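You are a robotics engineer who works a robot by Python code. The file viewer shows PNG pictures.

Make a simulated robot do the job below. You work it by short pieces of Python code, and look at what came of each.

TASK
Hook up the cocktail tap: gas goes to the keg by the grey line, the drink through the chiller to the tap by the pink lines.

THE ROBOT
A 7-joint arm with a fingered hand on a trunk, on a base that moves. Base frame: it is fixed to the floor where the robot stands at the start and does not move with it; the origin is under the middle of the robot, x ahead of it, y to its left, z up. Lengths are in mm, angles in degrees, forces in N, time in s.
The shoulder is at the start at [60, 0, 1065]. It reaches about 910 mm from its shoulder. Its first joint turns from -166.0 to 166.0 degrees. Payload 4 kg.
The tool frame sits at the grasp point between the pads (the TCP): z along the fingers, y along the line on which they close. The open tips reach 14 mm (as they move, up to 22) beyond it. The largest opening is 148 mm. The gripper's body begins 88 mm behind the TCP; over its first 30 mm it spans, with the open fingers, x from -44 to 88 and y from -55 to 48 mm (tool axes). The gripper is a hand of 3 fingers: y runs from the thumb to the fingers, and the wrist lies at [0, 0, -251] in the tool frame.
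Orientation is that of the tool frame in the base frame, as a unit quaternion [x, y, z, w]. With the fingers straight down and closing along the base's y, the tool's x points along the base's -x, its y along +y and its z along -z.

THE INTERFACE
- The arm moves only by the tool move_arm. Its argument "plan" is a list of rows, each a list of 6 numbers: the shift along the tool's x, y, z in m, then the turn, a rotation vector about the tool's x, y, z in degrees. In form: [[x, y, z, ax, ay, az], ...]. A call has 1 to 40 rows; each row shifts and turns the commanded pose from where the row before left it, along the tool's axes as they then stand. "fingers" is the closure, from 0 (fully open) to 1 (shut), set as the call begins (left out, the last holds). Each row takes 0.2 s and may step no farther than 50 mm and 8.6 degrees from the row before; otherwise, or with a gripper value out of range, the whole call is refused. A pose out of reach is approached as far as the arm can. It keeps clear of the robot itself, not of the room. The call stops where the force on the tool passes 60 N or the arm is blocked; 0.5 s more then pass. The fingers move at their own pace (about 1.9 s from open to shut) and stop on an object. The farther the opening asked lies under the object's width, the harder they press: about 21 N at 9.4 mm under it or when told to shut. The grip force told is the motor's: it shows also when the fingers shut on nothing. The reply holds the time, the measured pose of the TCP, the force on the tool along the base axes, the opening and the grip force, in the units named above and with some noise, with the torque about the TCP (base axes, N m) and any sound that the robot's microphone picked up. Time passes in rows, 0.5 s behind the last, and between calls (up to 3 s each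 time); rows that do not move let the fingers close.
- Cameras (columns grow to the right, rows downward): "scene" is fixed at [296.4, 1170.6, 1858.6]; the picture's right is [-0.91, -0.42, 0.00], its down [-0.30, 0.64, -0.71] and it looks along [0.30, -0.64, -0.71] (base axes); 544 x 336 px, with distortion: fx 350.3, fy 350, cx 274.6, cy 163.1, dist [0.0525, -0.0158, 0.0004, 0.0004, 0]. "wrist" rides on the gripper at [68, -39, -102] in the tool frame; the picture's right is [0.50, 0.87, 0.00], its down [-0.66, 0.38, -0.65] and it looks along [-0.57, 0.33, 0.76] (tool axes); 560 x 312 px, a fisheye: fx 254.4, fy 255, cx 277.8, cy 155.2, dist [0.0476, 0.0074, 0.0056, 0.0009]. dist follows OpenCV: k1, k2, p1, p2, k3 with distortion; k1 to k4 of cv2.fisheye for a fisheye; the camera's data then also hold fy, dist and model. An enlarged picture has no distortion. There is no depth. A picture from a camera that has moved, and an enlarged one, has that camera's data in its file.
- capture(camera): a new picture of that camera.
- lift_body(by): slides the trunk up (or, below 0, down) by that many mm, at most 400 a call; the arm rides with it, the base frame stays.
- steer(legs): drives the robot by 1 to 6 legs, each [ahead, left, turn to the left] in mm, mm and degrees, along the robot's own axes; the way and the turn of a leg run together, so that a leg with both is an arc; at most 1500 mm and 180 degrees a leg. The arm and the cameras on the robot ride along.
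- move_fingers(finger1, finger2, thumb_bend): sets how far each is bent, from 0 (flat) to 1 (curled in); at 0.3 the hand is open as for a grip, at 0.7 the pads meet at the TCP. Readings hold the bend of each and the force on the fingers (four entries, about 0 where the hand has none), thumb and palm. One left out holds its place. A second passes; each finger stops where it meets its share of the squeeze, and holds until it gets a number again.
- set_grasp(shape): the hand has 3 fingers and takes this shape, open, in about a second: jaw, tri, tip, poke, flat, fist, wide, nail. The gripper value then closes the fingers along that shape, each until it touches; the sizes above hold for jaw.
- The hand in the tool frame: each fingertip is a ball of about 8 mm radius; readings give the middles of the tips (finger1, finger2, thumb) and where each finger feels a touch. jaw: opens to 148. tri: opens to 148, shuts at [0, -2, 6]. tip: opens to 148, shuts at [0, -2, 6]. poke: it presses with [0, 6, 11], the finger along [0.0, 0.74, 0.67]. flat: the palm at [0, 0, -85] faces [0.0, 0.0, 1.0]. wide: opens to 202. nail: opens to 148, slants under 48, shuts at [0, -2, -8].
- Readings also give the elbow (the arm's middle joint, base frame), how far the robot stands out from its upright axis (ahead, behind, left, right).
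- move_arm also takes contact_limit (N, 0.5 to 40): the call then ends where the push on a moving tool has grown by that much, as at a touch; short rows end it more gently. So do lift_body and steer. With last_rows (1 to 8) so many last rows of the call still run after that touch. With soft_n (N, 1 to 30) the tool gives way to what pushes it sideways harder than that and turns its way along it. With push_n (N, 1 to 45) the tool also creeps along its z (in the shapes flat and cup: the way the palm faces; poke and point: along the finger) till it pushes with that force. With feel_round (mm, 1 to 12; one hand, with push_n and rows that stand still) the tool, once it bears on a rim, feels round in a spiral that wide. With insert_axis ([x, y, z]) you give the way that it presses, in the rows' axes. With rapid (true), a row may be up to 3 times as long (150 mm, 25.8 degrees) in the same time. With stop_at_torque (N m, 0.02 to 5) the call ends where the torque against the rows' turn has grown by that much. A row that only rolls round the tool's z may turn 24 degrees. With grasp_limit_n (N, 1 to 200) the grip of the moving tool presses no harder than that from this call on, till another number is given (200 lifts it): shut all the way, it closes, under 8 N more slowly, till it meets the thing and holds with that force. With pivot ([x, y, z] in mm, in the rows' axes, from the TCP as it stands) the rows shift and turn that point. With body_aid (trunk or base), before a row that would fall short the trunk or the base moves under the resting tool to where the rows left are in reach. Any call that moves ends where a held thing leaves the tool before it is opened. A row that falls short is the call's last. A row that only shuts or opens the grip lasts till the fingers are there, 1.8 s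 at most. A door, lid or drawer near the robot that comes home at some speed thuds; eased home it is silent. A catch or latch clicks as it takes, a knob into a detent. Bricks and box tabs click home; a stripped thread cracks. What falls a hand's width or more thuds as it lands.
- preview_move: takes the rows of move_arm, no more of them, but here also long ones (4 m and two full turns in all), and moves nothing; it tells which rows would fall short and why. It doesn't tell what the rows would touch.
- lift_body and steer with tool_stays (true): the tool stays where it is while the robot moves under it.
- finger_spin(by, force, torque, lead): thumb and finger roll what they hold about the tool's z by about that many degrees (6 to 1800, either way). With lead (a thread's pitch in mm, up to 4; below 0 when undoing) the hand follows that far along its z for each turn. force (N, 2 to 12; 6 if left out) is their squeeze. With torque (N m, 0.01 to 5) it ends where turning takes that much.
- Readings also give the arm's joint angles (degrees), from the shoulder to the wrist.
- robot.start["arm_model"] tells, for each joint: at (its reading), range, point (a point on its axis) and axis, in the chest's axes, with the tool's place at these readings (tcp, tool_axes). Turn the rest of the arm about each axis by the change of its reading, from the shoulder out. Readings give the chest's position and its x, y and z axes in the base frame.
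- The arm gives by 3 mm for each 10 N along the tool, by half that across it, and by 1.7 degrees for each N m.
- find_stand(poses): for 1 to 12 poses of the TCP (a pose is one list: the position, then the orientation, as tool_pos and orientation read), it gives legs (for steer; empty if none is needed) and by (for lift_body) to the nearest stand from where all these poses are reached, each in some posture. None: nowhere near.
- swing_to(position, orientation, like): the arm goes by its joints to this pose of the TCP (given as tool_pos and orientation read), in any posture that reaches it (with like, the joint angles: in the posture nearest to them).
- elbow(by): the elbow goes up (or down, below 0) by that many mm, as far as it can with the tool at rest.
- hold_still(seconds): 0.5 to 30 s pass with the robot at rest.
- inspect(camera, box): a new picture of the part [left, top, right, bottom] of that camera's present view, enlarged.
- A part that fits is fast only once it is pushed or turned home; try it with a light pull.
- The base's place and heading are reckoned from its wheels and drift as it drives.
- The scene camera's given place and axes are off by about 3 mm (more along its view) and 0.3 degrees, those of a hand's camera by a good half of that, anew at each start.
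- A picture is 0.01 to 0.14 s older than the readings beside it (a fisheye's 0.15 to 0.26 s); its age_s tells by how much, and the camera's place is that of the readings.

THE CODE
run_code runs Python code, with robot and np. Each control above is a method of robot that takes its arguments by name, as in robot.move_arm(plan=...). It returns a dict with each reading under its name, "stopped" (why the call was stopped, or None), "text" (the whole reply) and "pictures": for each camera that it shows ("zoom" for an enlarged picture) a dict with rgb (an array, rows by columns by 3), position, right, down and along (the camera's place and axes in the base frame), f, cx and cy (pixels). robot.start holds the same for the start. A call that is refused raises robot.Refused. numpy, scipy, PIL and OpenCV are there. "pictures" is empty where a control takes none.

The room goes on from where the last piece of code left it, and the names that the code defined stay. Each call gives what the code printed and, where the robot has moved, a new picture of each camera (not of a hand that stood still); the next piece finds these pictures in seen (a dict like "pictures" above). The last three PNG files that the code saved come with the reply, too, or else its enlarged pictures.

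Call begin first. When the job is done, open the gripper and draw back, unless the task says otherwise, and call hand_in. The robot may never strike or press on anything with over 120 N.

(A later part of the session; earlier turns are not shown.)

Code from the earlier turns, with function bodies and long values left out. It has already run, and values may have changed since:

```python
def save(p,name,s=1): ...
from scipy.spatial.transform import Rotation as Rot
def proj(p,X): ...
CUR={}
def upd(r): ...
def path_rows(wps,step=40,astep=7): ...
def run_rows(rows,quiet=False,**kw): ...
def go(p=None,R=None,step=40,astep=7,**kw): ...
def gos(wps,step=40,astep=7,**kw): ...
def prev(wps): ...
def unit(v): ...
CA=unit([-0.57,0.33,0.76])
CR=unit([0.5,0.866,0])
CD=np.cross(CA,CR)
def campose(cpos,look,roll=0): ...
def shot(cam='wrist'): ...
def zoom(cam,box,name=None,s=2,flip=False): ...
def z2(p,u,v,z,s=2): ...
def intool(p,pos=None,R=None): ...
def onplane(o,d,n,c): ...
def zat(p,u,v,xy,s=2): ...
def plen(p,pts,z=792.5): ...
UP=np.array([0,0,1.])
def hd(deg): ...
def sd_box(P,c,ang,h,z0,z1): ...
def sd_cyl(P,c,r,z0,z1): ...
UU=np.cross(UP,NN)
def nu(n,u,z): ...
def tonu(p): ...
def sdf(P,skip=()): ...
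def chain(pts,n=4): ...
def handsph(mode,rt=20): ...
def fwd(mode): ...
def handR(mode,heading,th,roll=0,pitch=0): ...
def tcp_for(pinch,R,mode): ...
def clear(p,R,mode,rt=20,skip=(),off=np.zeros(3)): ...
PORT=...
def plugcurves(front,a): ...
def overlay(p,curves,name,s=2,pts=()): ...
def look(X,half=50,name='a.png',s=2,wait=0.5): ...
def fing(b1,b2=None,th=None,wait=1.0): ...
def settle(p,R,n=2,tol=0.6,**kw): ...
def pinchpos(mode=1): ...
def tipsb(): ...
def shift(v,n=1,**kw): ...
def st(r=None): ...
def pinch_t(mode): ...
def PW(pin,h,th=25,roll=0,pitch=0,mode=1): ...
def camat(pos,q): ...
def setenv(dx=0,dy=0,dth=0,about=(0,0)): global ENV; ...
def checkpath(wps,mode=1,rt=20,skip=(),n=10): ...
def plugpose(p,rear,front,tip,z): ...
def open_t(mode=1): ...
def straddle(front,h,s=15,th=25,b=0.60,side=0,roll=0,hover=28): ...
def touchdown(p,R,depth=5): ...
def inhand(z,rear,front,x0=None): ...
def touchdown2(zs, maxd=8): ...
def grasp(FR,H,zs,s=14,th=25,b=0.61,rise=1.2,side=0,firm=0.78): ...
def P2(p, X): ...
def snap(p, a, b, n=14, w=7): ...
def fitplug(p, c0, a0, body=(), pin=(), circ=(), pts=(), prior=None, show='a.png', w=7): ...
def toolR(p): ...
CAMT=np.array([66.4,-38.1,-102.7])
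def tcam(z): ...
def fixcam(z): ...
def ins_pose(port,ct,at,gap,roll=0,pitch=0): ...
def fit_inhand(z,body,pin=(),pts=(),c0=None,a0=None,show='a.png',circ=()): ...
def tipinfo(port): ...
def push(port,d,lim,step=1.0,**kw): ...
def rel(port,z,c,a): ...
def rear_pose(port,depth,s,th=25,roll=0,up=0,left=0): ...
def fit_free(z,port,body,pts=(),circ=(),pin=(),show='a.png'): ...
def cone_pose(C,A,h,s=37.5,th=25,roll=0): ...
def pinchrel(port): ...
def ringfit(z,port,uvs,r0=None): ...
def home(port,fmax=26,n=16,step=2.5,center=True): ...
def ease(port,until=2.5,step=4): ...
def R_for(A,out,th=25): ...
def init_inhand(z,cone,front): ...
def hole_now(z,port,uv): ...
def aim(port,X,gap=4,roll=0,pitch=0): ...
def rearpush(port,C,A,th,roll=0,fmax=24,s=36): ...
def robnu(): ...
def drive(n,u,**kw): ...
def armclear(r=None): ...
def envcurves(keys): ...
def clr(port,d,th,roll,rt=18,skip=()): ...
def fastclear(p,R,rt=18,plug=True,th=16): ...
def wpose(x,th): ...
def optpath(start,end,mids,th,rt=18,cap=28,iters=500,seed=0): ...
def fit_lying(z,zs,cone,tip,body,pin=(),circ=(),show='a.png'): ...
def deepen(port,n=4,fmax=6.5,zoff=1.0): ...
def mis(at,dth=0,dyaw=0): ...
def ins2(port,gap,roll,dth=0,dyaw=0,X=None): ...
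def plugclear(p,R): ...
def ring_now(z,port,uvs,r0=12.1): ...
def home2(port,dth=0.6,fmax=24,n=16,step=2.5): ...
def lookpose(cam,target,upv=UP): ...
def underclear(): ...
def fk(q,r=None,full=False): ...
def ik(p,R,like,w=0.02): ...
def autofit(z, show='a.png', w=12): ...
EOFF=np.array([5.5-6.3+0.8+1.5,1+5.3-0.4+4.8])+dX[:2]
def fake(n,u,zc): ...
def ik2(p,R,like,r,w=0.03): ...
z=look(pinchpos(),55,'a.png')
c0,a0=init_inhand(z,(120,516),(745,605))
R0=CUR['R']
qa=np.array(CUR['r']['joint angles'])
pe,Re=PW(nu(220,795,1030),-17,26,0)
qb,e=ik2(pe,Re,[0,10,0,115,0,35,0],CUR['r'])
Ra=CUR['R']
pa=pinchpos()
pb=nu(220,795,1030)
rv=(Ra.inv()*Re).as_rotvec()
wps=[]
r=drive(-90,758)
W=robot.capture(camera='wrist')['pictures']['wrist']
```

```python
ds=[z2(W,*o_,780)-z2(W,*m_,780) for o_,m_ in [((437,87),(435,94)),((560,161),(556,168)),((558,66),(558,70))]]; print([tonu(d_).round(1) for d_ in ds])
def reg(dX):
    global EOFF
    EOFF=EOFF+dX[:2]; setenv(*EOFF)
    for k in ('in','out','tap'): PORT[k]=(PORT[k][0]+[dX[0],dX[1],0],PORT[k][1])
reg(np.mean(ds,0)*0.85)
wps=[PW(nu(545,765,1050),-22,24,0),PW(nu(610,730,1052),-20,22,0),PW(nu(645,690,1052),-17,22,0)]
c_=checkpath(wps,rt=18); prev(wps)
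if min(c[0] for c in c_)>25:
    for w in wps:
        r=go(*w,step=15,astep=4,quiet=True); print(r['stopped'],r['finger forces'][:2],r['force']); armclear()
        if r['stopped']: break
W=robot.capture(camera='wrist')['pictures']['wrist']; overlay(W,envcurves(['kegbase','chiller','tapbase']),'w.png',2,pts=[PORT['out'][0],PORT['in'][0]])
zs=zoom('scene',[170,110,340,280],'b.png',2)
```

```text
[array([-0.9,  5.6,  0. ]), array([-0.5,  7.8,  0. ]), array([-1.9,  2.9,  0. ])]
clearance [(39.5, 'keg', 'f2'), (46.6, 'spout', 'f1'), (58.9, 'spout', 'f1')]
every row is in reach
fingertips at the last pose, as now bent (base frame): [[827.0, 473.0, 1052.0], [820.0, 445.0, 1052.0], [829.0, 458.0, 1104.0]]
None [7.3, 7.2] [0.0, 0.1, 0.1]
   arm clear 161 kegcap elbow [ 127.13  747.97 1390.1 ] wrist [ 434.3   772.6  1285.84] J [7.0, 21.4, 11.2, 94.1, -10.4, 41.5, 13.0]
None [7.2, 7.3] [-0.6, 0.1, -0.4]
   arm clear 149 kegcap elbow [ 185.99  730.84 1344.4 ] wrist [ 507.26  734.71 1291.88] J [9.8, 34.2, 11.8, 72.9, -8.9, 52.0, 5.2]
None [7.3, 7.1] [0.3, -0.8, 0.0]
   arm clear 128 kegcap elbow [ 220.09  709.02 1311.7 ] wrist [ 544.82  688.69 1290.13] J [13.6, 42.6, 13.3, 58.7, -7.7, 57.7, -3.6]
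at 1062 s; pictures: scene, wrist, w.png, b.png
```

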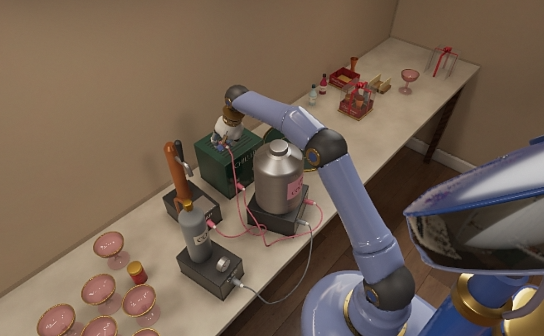

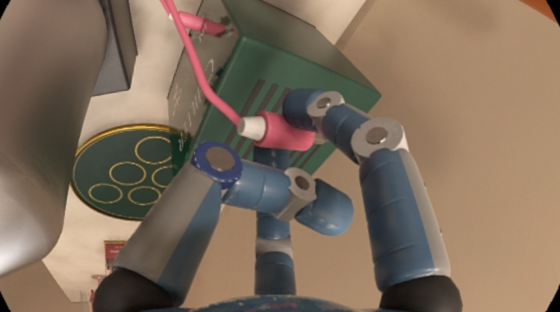

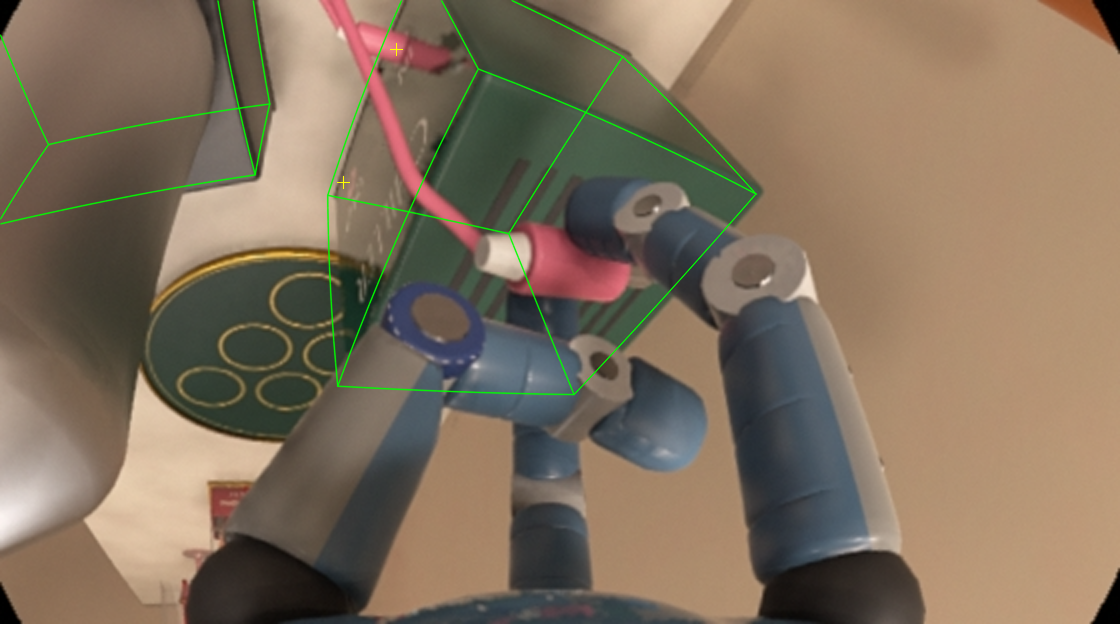

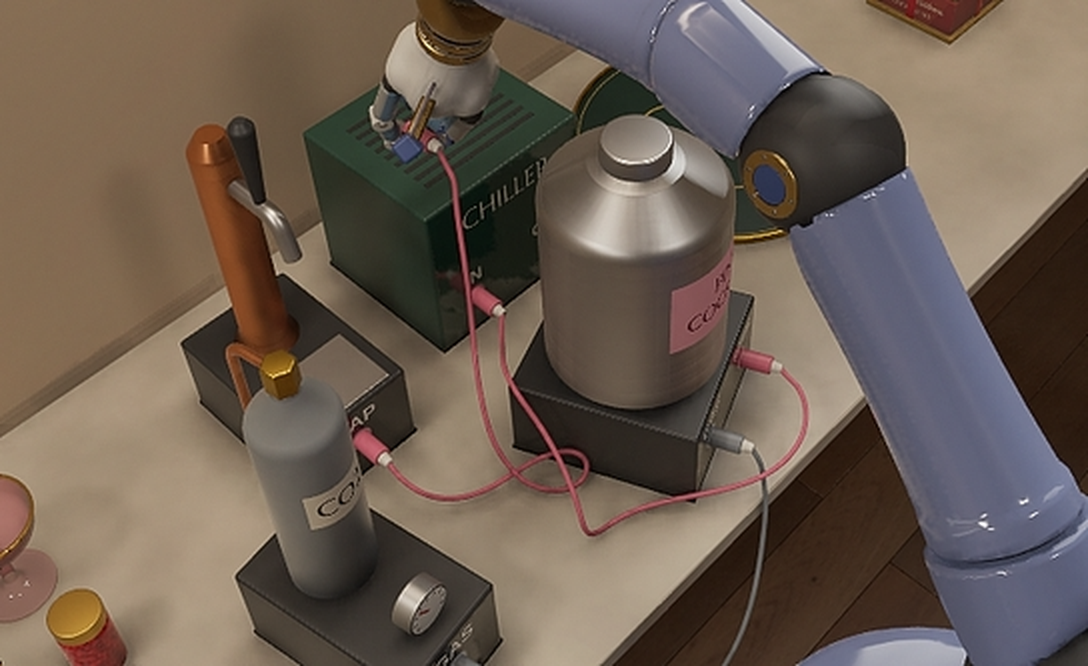

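```python
w=PW(nu(655,690,1020),-17,20,0)
cs=[clear(w[0]-UU*d_,w[1],1,18) for d_ in (0,40,80,120,160,200)]; print(cs)
if min(c[0] for c in cs)>22:
    go(*w,step=15,quiet=True); armclear()
    (n0,u0),_=robnu(); r=drive(n0,u0-120); print(r['finger forces'][:2],r['force'],tonu(pinchpos())); armclear()
W=robot.capture(camera='wrist')['pictures']['wrist']; overlay(W,envcurves(['kegbase','chiller','tapbase']),'w.png',2,pts=[PORT['out'][0],PORT['in'][0]])
zs=zoom('scene',[170,110,340,280],'b.png',2)
```

```text
[(47.3, 'chiller', 'f2'), (44.6, 'keg', 'th'), (42.3, 'keg', 'th'), (41.7, 'keg', 'cam'), (41.5, 'keg', 'cam'), (47.3, 'chiller', 'f1')]
   arm clear 106 kegcap elbow [ 237.11  706.71 1293.5 ] wrist [ 559.92  688.22 1264.72] J [12.8, 47.0, 12.7, 55.2, -8.1, 58.5, -3.6]
drive None (array([-91.01, 636.44]), -18.1) tcp [ 647.04  565.05 1028.2 ]
[7.3, 7.1] [0.9, 0.6, -0.9] [ 654.99  565.14 1020.98]
   arm clear 99 kegcap elbow [ 235.86  585.01 1290.6 ] wrist [ 561.23  563.59 1264.07] J [12.7, 47.1, 12.7, 55.2, -8.1, 58.5, -3.5]
at 1065 s; pictures: scene, wrist, w.png, b.png
```

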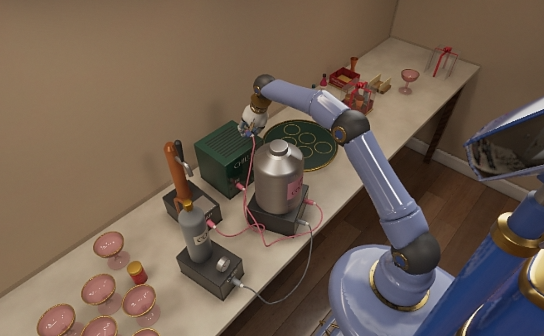

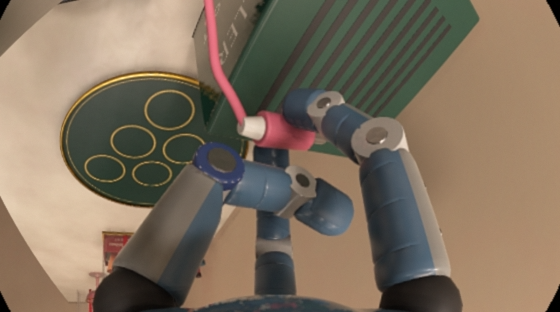

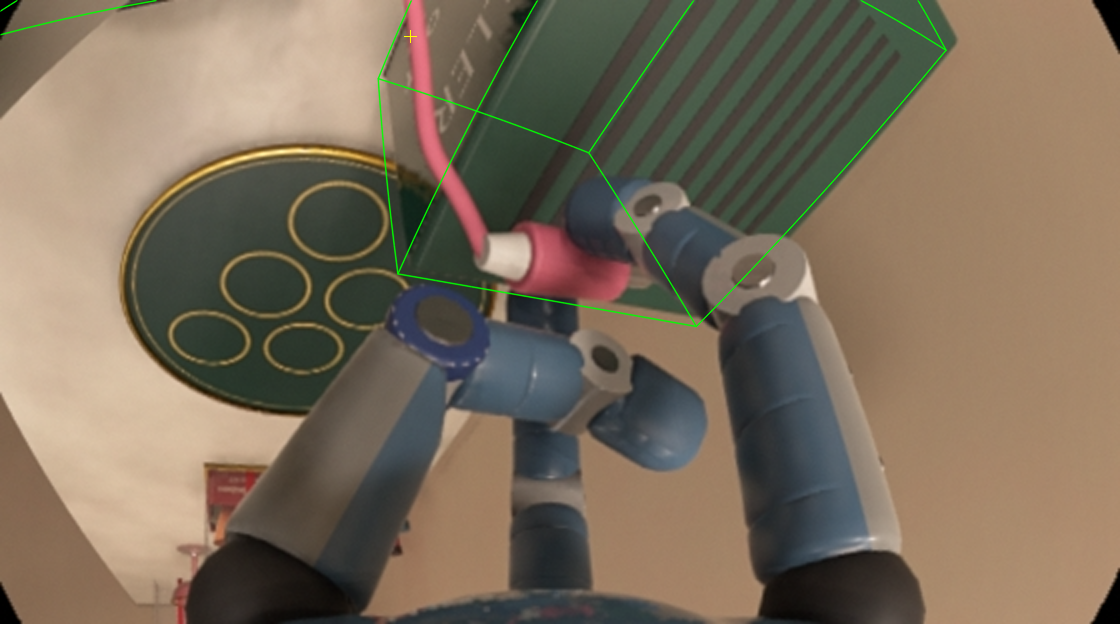

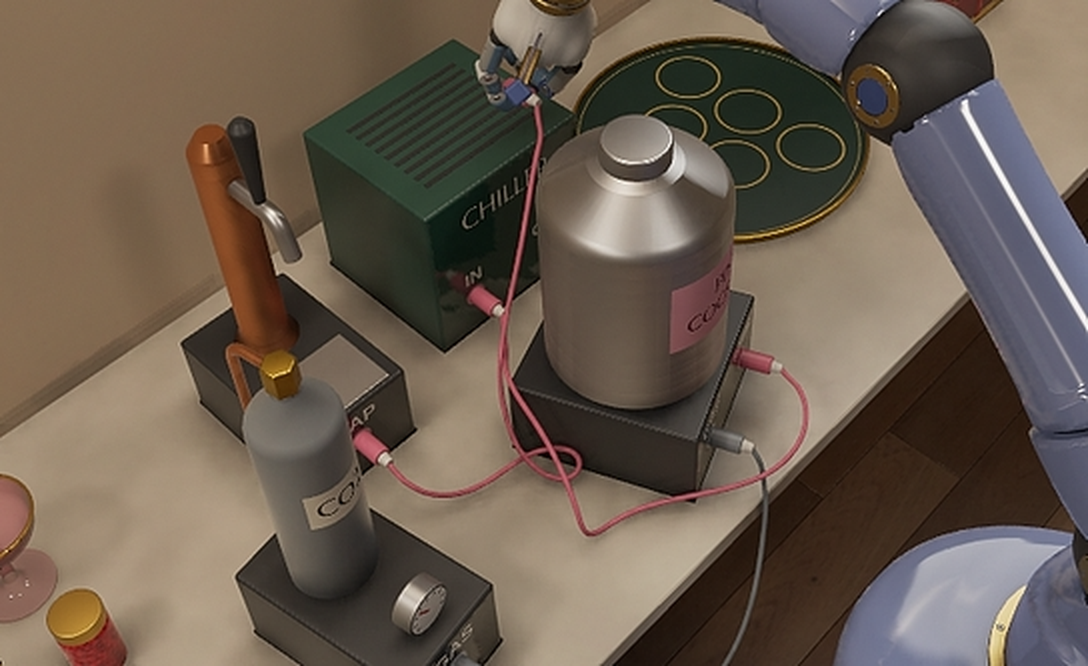

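```python
r=drive(-70,500,tool_stays=True); print(r['finger forces'][:2],tonu(pinchpos())); armclear()
Pn=tonu(PORT['out'][0]); pn=tonu(pinchpos())
XO=optpath([*pn,-17,0,0],[Pn[0]-48,Pn[1]-8,845,-17.3,-62,0],[[630,510,1015,-15,-22,0],[595,480,975,-15,-45,0],[580,500,900,-15,-58,0]],22,cap=30,iters=300)
W=robot.capture(camera='wrist')['pictures']['wrist']; c_=proj(W,pinchpos()); z=zoom('wrist',[c_[0]-55,c_[1]-55,c_[0]+55,c_[1]+55],'a.png',2)
```

```text
drive None (array([-71.4 , 505.68]), -17.8) tcp [ 647.54  570.35 1028.2 ]
[7.3, 7.1] [ 655.5   570.52 1020.99]
   arm clear 109 kegcap elbow [ 243.33  514.62 1312.7 ] wrist [ 561.42  568.13 1263.95] J [-0.7, 41.8, 10.2, 64.4, -10.8, 54.4, 11.1]
[[ 625.  536. 1014.  -18.  -22.    0.]
 [ 586.  489.  993.  -13.  -50.    3.]
 [ 519.  453.  894.  -18.  -54.    0.]] [np.float64(35.3), np.float64(29.9), np.float64(32.2), np.float64(16.4)]
at 1068 s; pictures: scene, wrist, a.png
```

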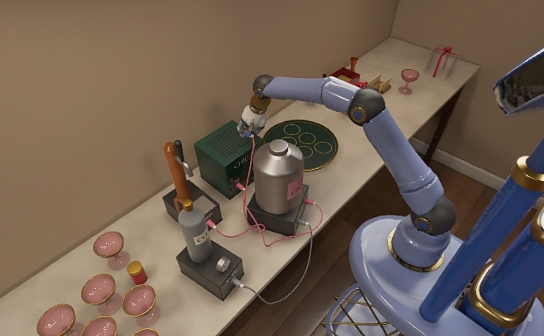

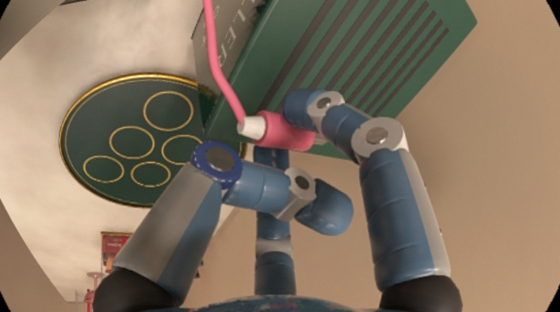

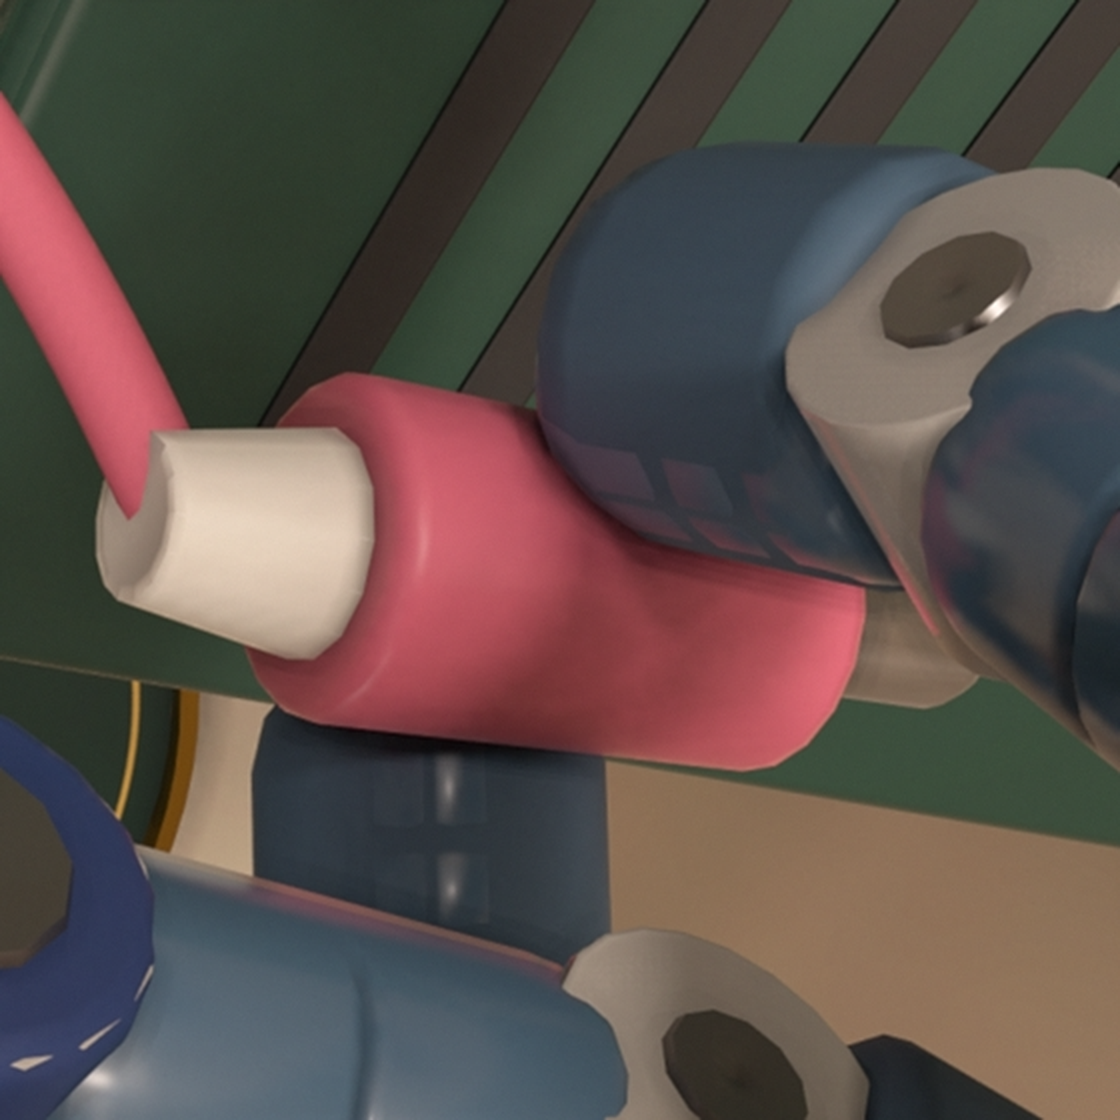

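```python
ct,at=fit_inhand(z,body=[((345,727),(725,768)),((395,379),(525,407))],pts=[(-40,(135,518))],circ=[(0,9,[(864,605),(852,670),(812,742)])],show=None)
XO=[[625,536,1014,-18,-22,0],[592,508,990,-13,-48,0],[580,508,905,-12,-60,0]]
wps=[wpose(np.array(x,float),23) for x in XO]
c_=checkpath(wps,rt=16); print([plugclear(*w) for w in wps]); prev(wps)
if min(c[0] for c in c_)>16:
    for w in wps:
        r=go(*w,step=12,astep=5,quiet=True); print(r['stopped'],r['finger forces'][:2],r['force']); armclear()
        if r['stopped']: break
zo=look(PORT['out'][0],45,'a.png')
W=robot.capture(camera='wrist')['pictures']['wrist']; overlay(W,envcurves(['kegbase','chiller']),'w.png',2,pts=[PORT['out'][0],PORT['in'][0]])
zs=zoom('scene',[170,110,340,280],'b.png',2)
```

```text
fit rms 0.17 front [-0.03 17.69 13.04] axis [ 3.19 92.23 38.53]
yaw 1.8 theta 22.7 axis - tips [-0.04  0.78 -1.85] s 14.7 tips yaw 1.4
clearance [(35.1, 'kegtop', 'cam'), (27.5, 'chiller', 'f2'), (31.6, 'chiller', 'f2')]
[(38.5, 'chiller'), (25.7, 'chiller'), (24.8, 'chiller')]
every row is in reach
fingertips at the last pose, as now bent (base frame): [[706.0, 313.0, 917.0], [705.0, 299.0, 892.0], [700.0, 261.0, 931.0]]
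None [7.1, 7.1] [-0.1, 0.5, -0.2]
   arm clear 146 kegcap elbow [ 211.41  431.17 1339.4 ] wrist [ 517.16  447.82 1234.05] J [22.7, 36.9, 25.3, 81.6, 10.5, 42.1, -6.5]
None [7.2, 7.1] [-0.2, 0.1, 0.2]
   arm clear 189 keg elbow [ 205.08  324.63 1283.7 ] wrist [ 501.49  322.41 1148.53] J [45.4, 50.4, 41.4, 82.9, 27.7, 50.9, -29.5]
None [7.2, 7.4] [-0.2, 0.5, -0.7]
   arm clear 184 tray elbow [ 219.21  281.28 1201.2 ] wrist [ 494.55  291.48 1024.01] J [49.1, 66.2, 43.0, 81.3, 30.3, 51.7, -39.7]
at 1074 s; pictures: scene, wrist, a.png, w.png, b.png
```

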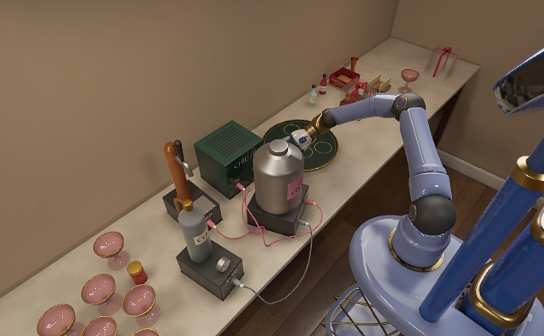

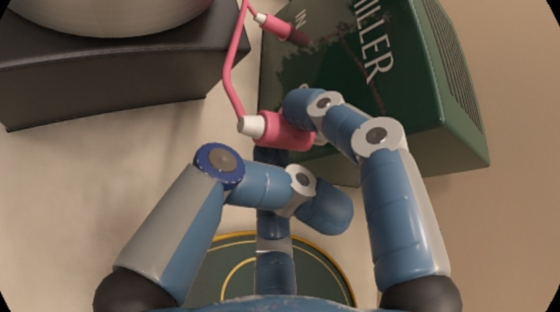

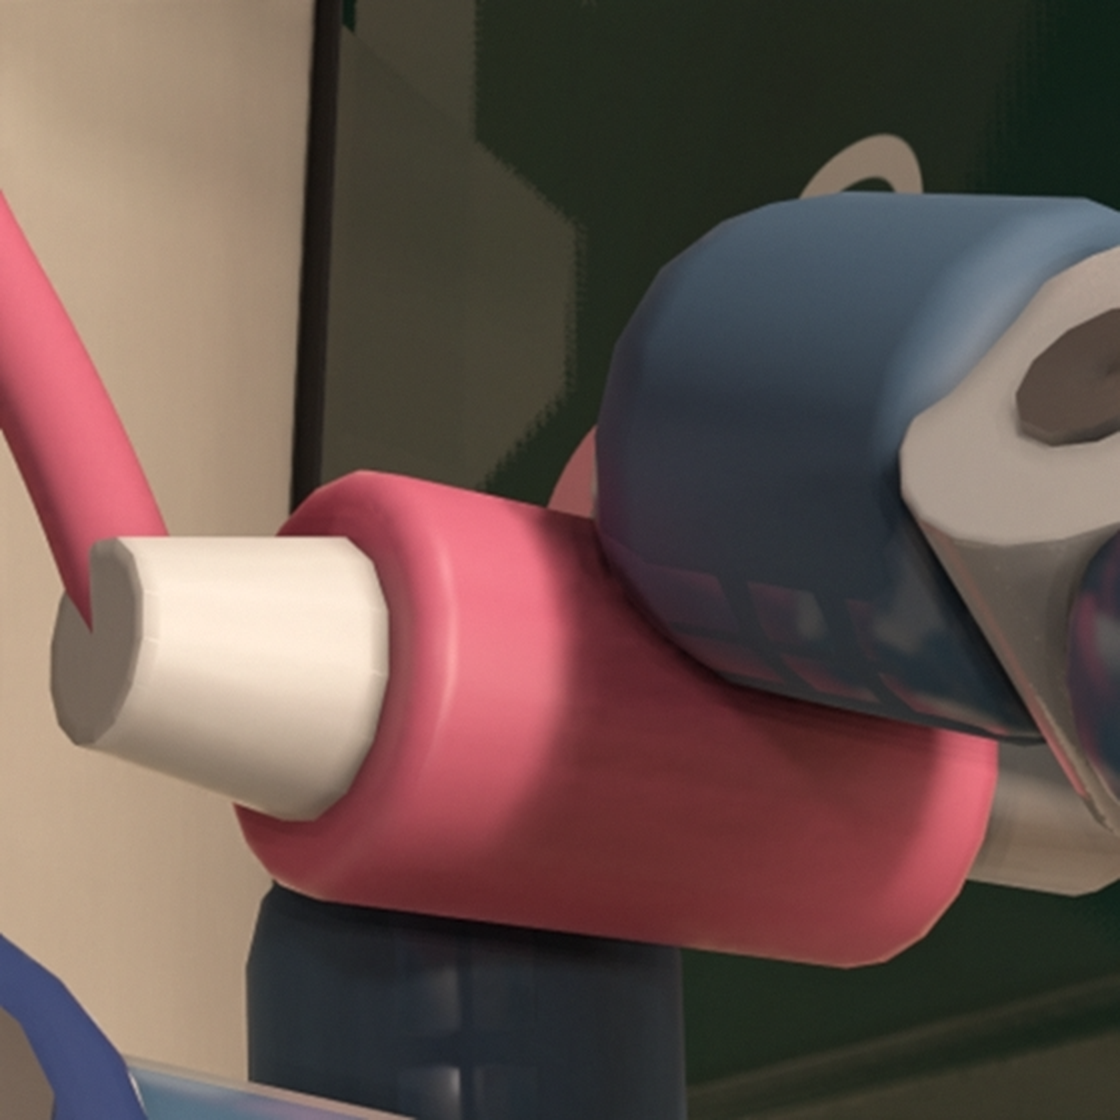

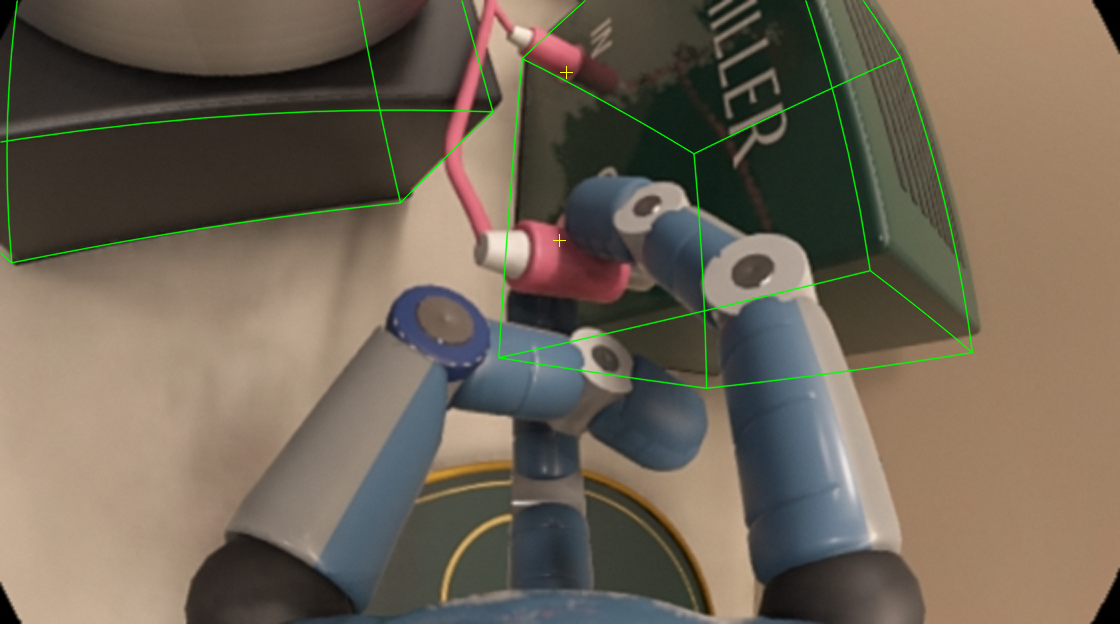

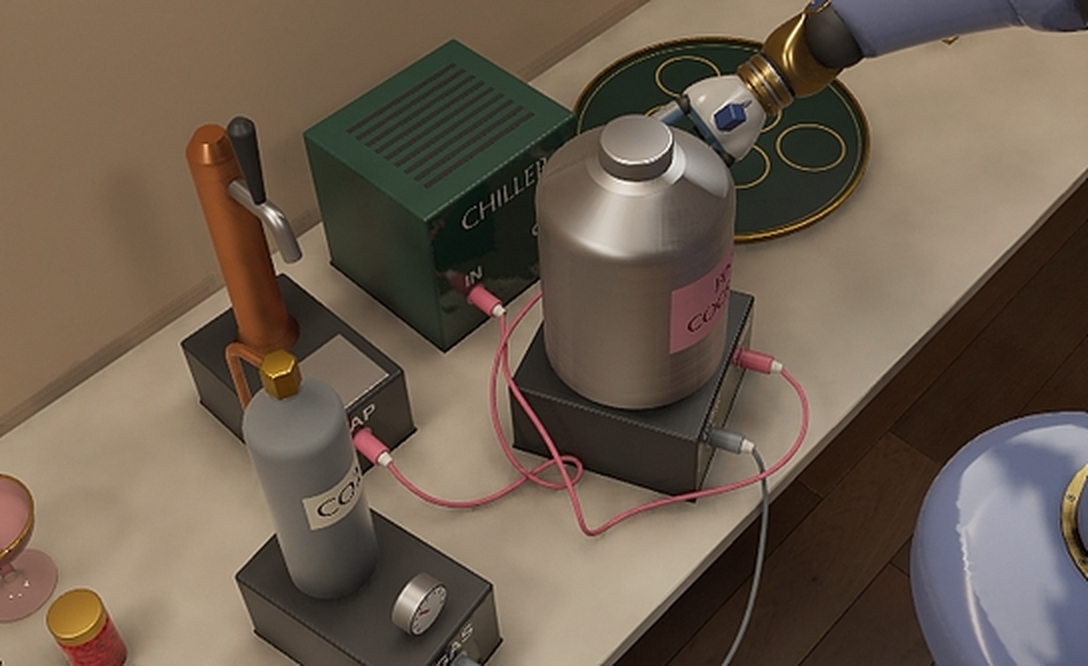

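```python
def seen_at(p,R,X):
    t=dict(W); t['position']=p+R.apply(CAMT)
    for k,v in (('right',CR),('down',CD),('along',CA)): t[k]=R.apply(v)
    return proj(t,X)
for x in ([580,490,880,-12,-60,0],[575,480,865,-12,-62,0],[580,495,850,-14,-62,0],[580,505,840,-15,-62,0]):
    w=wpose(np.array(x,float),23); print(x,seen_at(*w,PORT['out'][0]+nu(4,4,0)).round(),clear(*w,1,16))
w=wpose(np.array([578,490,858,-13,-62,0.]),23); checkpath([w],rt=16)
go(*w,step=10,astep=3,quiet=True); armclear()
zo=look(PORT['out'][0]+nu(4,4,0),45,'a.png')
```

```text
[580, 490, 880, -12, -60, 0] [301.  90.] (43.2, 'chiller', 'f1')
[575, 480, 865, -12, -62, 0] [315.  78.] (45.6, 'tray', 'f2')
[580, 495, 850, -14, -62, 0] [322.  80.] (31.2, 'tray', 'f2')
[580, 505, 840, -15, -62, 0] [332.  84.] (21.6, 'tray', 'f2')
clearance [(39.0, 'tray', 'f2')]
   arm clear 129 tray elbow [ 228.79  270.07 1156.2 ] wrist [492.46 270.69 968.72] J [49.5, 73.7, 41.5, 76.6, 29.7, 53.3, -43.0]
at 1076 s; pictures: scene, wrist, a.png
```

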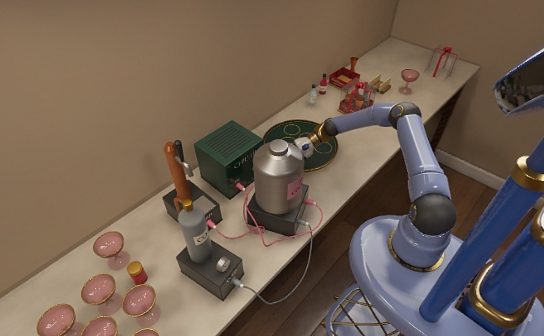

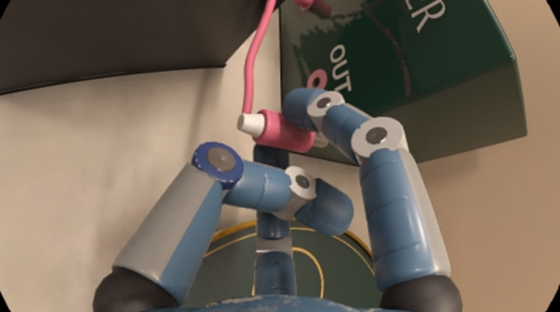

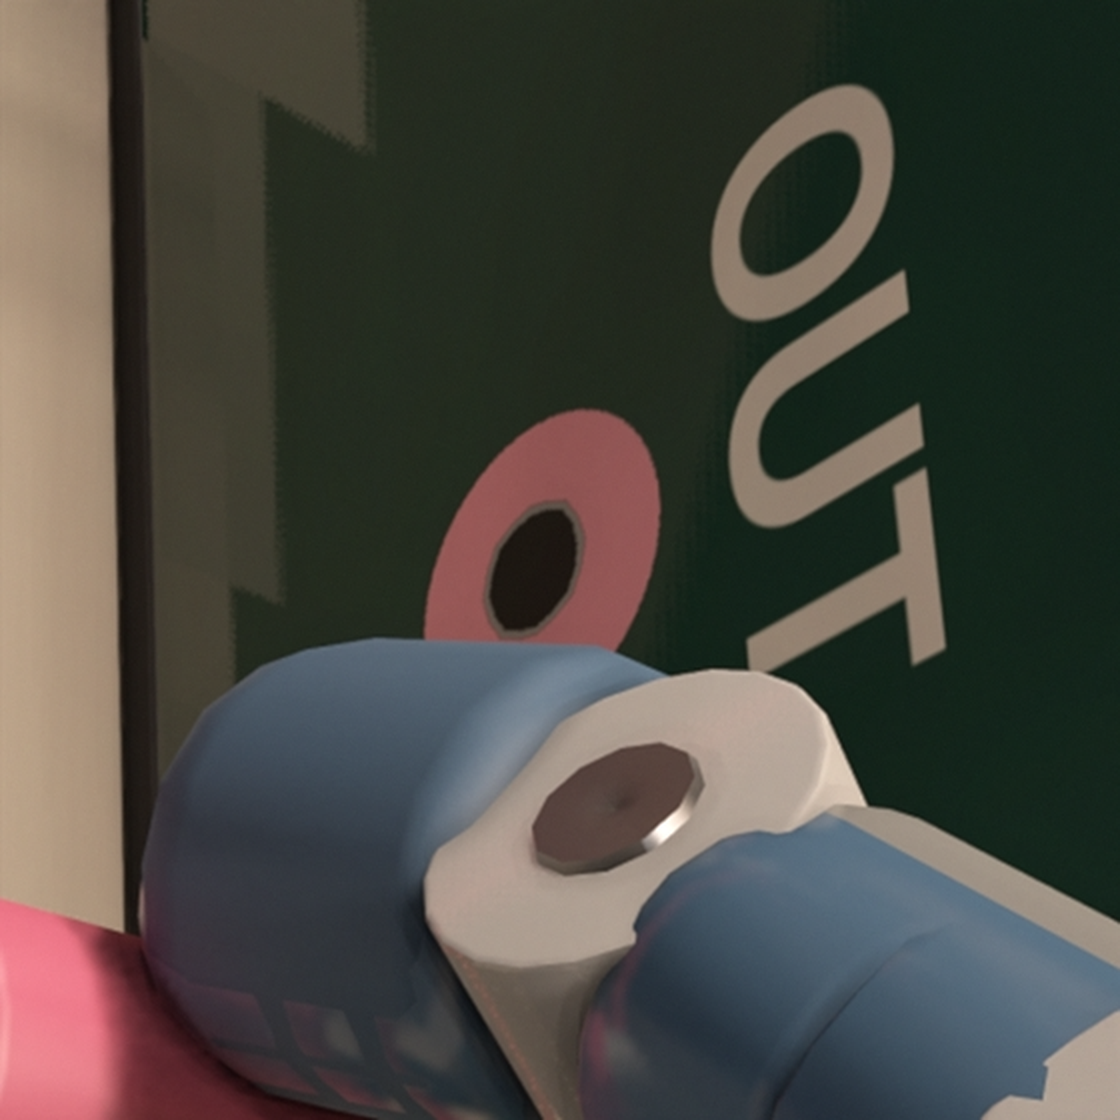

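```python
t=fixcam(zo); X=z2(t,534,567,830.5); e1,e2=z2(t,108,20,780),z2(t,124,900,780); ho=np.degrees(np.arctan2(*(e1-e2)[1::-1]))-90
dX=X-PORT['out'][0]; print(tonu(dX),ho,'plinth ahead of face',(X-e2)@hd(-17.3))
reg(dX); PORT['out']=(X,-17.2); h=-17.2; B=np.c_[hd(h),np.cross(UP,hd(h)),UP]
ringfit(zo,'out',[(585,408),(640,435),(661,510),(645,595),(618,648),(425,630),(445,540),(510,447)])
ct,at=fit_inhand(dict(zo),body=[],pts=[],show=None) if False else (ct,at)
E_=ins2('out',9,-62,0,0); M_=(E_[0]-hd(h)*4+nu(0,-22,12),E_[1])
c_=checkpath([M_,E_],rt=16)
if min(c[0] for c in c_)>8:
    go(*M_,step=8,astep=3,quiet=True); go(*E_,step=6,astep=3,quiet=True); settle(*E_,n=1); armclear(); tipinfo('out')
z=look(PORT['out'][0]-hd(h)*31,62,'a.png')
```

```text
[ 3.78  4.04 -0.5 ] -16.4070683908747 plinth ahead of face -0.5079033821201336
ring centre [-0.66  0.34] r 12.114390266193245 rms 0.08179868401505759
clearance [(27.3, 'tray', 'f2'), (23.0, 'kegbase', 'f1')]
   arm clear 103 tray elbow [ 246.97  286.41 1142.4 ] wrist [494.75 346.25 942.52] J [45.3, 76.4, 44.2, 81.7, 34.4, 39.5, -43.4]
   tip (in,left,up) [-9.2  -1.52 -0.71] force [-0.71  0.62  1.1 ] ff [8.0, 7.4] tips [[14.6, 3.1, 9.0], [-13.3, 3.6, 7.4]]
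at 1081 s; pictures: scene, wrist, a.png
```

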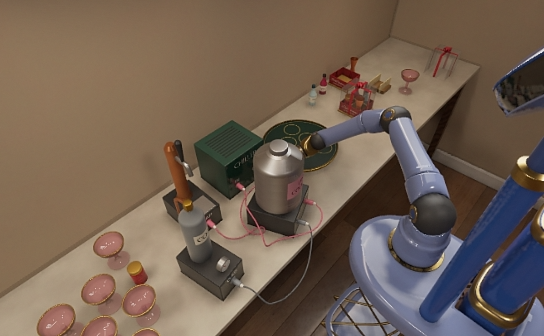

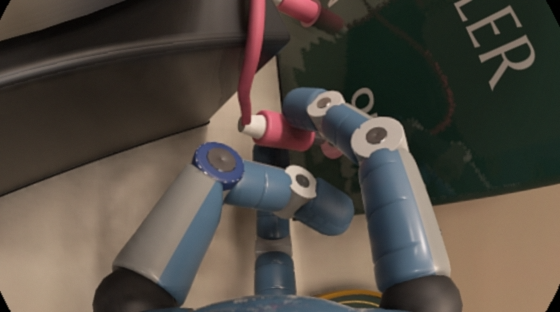

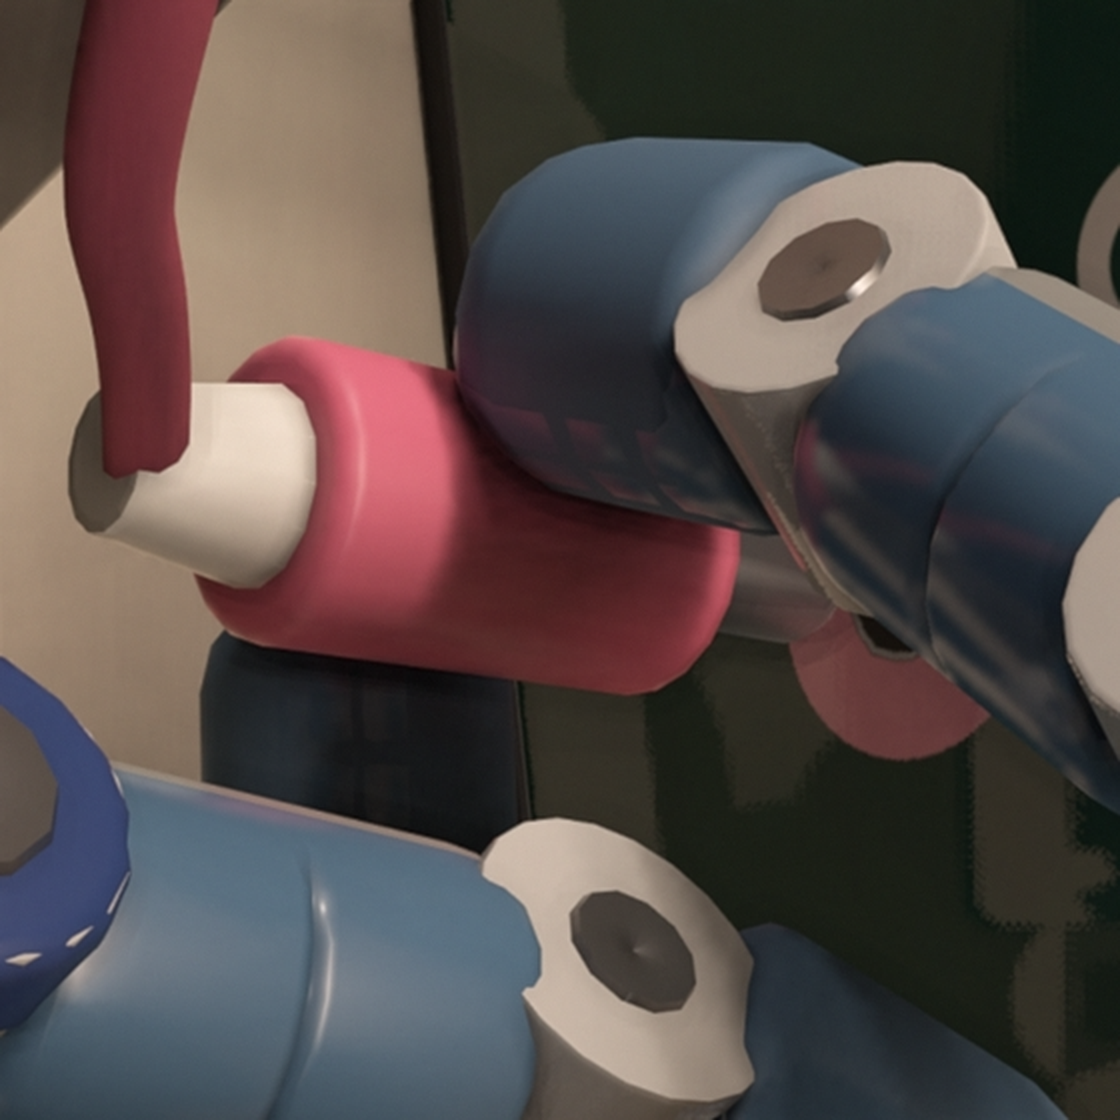

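```python
rp=[(790,650),(803,700),(840,742),(895,760),(945,749),(988,720)]
X=ringfit(z,'out',rp,r0=12.1); X3=ring_now(z,'out',rp)
ct,at=fit_inhand(z,body=[((275,649),(610,692)),((335,343),(445,368))],pin=[((725,632),(785,641))],pts=[(-40,(106,459))],circ=[(0,9,[(739,550),(728,605),(690,668)])],show='b.png')
T=z['tp']+z['tR'].apply(ct+at*15); print('tip - hole',(T-X3)@B,'axis',z['tR'].apply(at)@B*57.3, CUR['r']['mean force'])
```

```text
ring centre [0.24 0.06] r 12.0 rms 0.12667772500862057
ring now [-1.23 -0.07] free [-1.27 -0.09 12.07]
fit rms 0.60 front [-0.29 17.34 13.11] axis [-0.27 91.74 39.8 ]
yaw -0.2 theta 23.5 axis - tips [-0.9   0.42 -0.98] s 14.8 tips yaw -0.4
tip - hole [-9.55 -0.19 -1.41] axis [57.25 -0.35 -2.24] [-0.33, 0.28, 1.24]
at 1081 s; pictures: b.png
```

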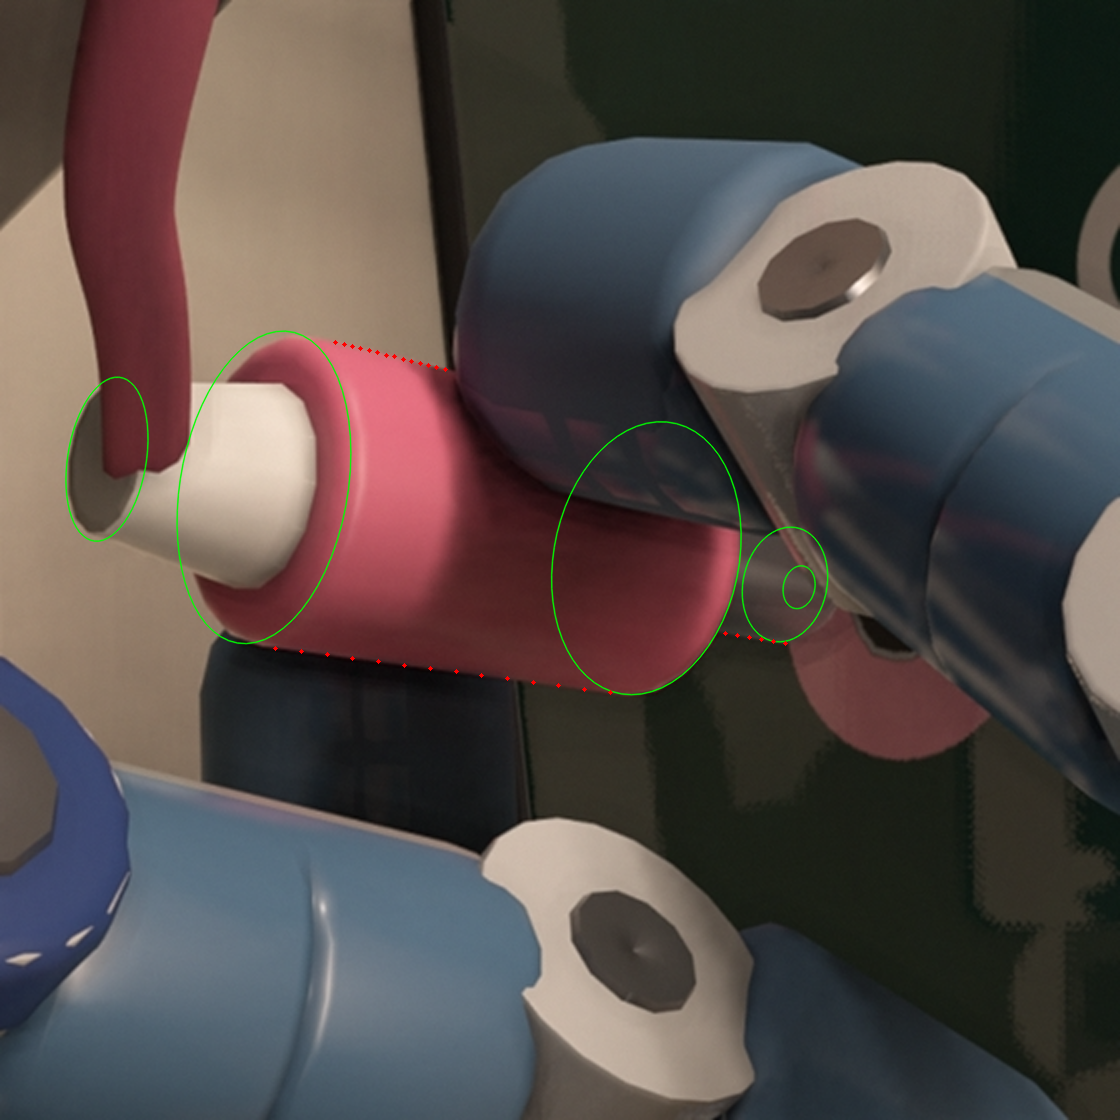

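```python
p,R=ins2('out',3.0,-62,0,0,X3+UP*(-0.2)); print(clear(p,R,1,16))
go(p,R,step=3,astep=2,quiet=True); upd(robot.hold_still(seconds=0.5)); print((CUR['p']-p)@B); tipinfo('out')
push('out',10,3.5)
z=look(PORT['out'][0]-hd(h)*26,60,'a.png')
```

```text
(19.4, 'chiller', 'f2')
[-0.67  0.95  0.35]
   tip (in,left,up) [-3.66 -0.37  0.07] force [-1.02  0.78  1.31] ff [8.3, 7.3] tips [[13.9, 4.2, 7.9], [-13.4, 1.8, 7.8]]
push stopped in row 8: the force on the tool changed by as much a [-2.4, 0.5, 1.1]
   tip (in,left,up) [ 1.3  -1.18 -0.29] force [-2.49  0.38  1.12] ff [8.3, 7.8] tips [[14.7, 2.3, 8.7], [-12.6, 0.6, 7.2]]
at 1085 s; pictures: scene, wrist, a.png
```

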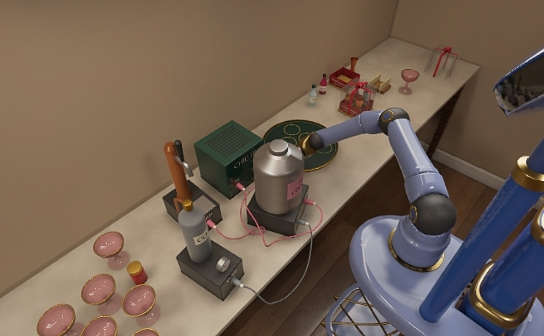

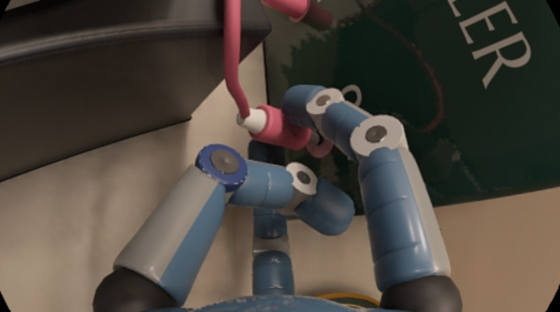

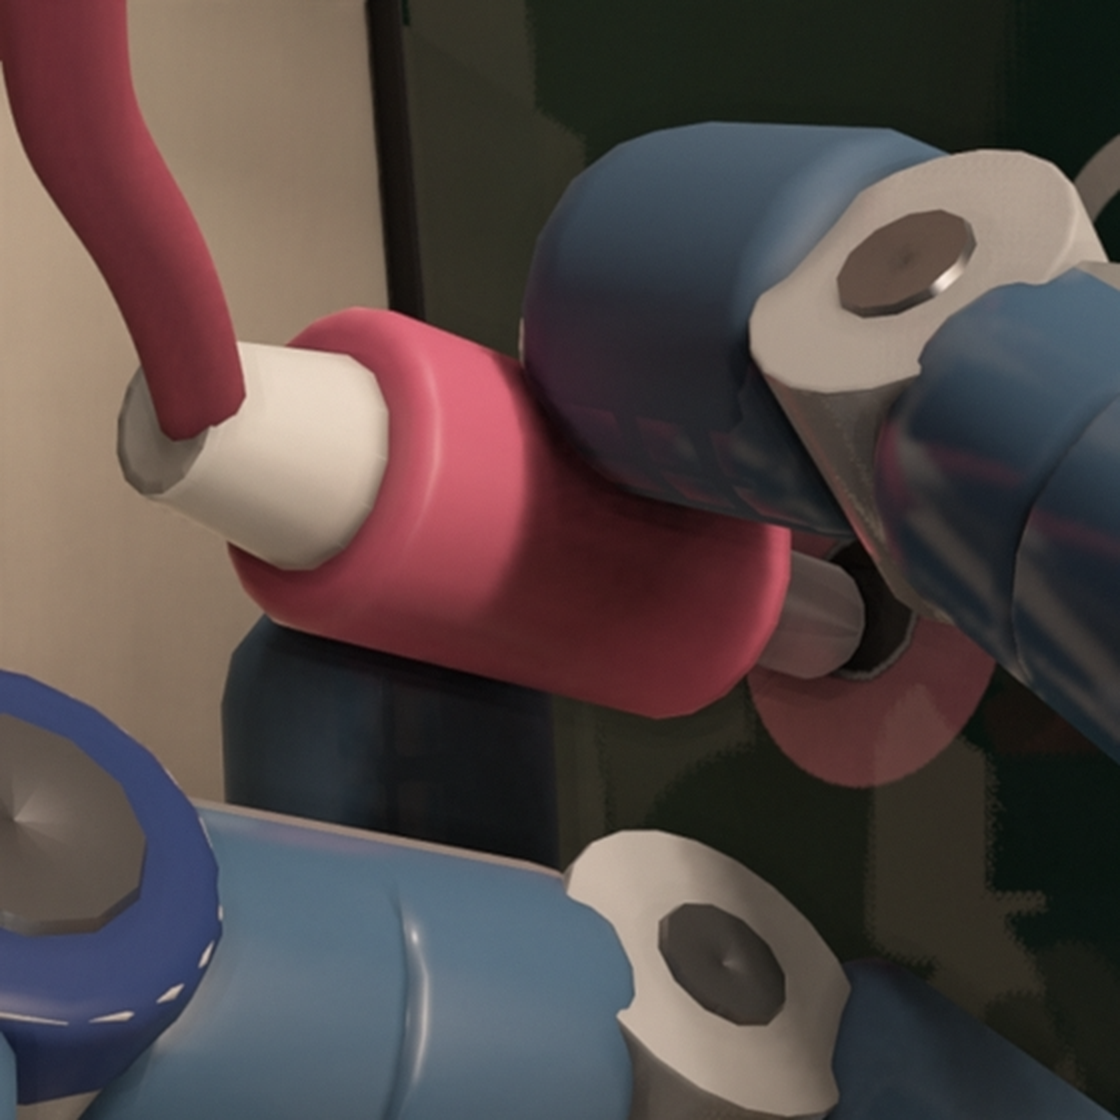

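```python
shift(-hd(h)*8,3,quiet=True); print(CUR['r']['force'])
XO=[[580,525,880,-15,-62,0],[590,475,895,-15,-62,0],[660,462,892,-17,-62,0],[660,462,840,-17,-62,0]]
wps=[wpose(np.array(x,float),23) for x in XO]
c_=checkpath(wps,rt=16); print([plugclear(*w) for w in wps]); r=prev(wps)
if min(c[0] for c in c_)>10 and 'every row' in r['text']:
    for w in wps:
        r=go(*w,step=8,astep=4,quiet=True); print(r['stopped'],r['finger forces'][:2],np.array(r['force'])@B); armclear()
        if r['stopped'] or np.linalg.norm(r['force'])>3: break
W=shot('wrist'); save(W,'w.png',2); zs=zoom('scene',[170,110,340,280],'b.png',2)
```

```text
[-0.6, -0.4, -0.1]
clearance [(23.7, 'chiller', 'f2'), (40.7, 'chiller', 'f1'), (28.2, 'chiller', 'f1'), (20.5, 'tray', 'f2')]
[(28.8, 'chiller'), (36.5, 'chiller'), (37.8, 'chiller'), (35.6, 'tray')]
every row is in reach
fingertips at the last pose, as now bent (base frame): [[769.0, 245.0, 854.0], [764.0, 233.0, 828.0], [759.0, 193.0, 865.0]]
None [7.6, 7.6] [ 0.08 -0.92  0.6 ]
   arm clear 152 tray elbow [ 221.46  272.97 1179.5 ] wrist [484.01 309.86 992.29] J [49.9, 69.8, 44.6, 84.5, 32.6, 46.0, -42.7]
None [7.8, 7.7] [-0.24  0.45 -0.2 ]
   arm clear 164 tray elbow [ 219.37  267.68 1178.6 ] wrist [ 495.21  261.05 1004.42] J [50.6, 70.0, 42.3, 76.3, 30.8, 54.5, -39.4]
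None [7.7, 7.6] [1.16 0.99 0.2 ]
   arm clear 165 tray elbow [ 259.22  304.2  1135.3 ] wrist [ 555.52  250.1  1005.23] J [41.0, 77.2, 39.5, 53.4, 29.6, 61.7, -31.4]
None [7.8, 7.7] [-0.71  0.62  0.3 ]
   arm clear 113 tray elbow [ 271.94  310.7  1095.  ] wrist [556.87 249.8  953.19] J [39.0, 84.3, 38.6, 47.4, 28.7, 62.7, -34.3]
at 1095 s; pictures: scene, wrist, w.png, b.png
```

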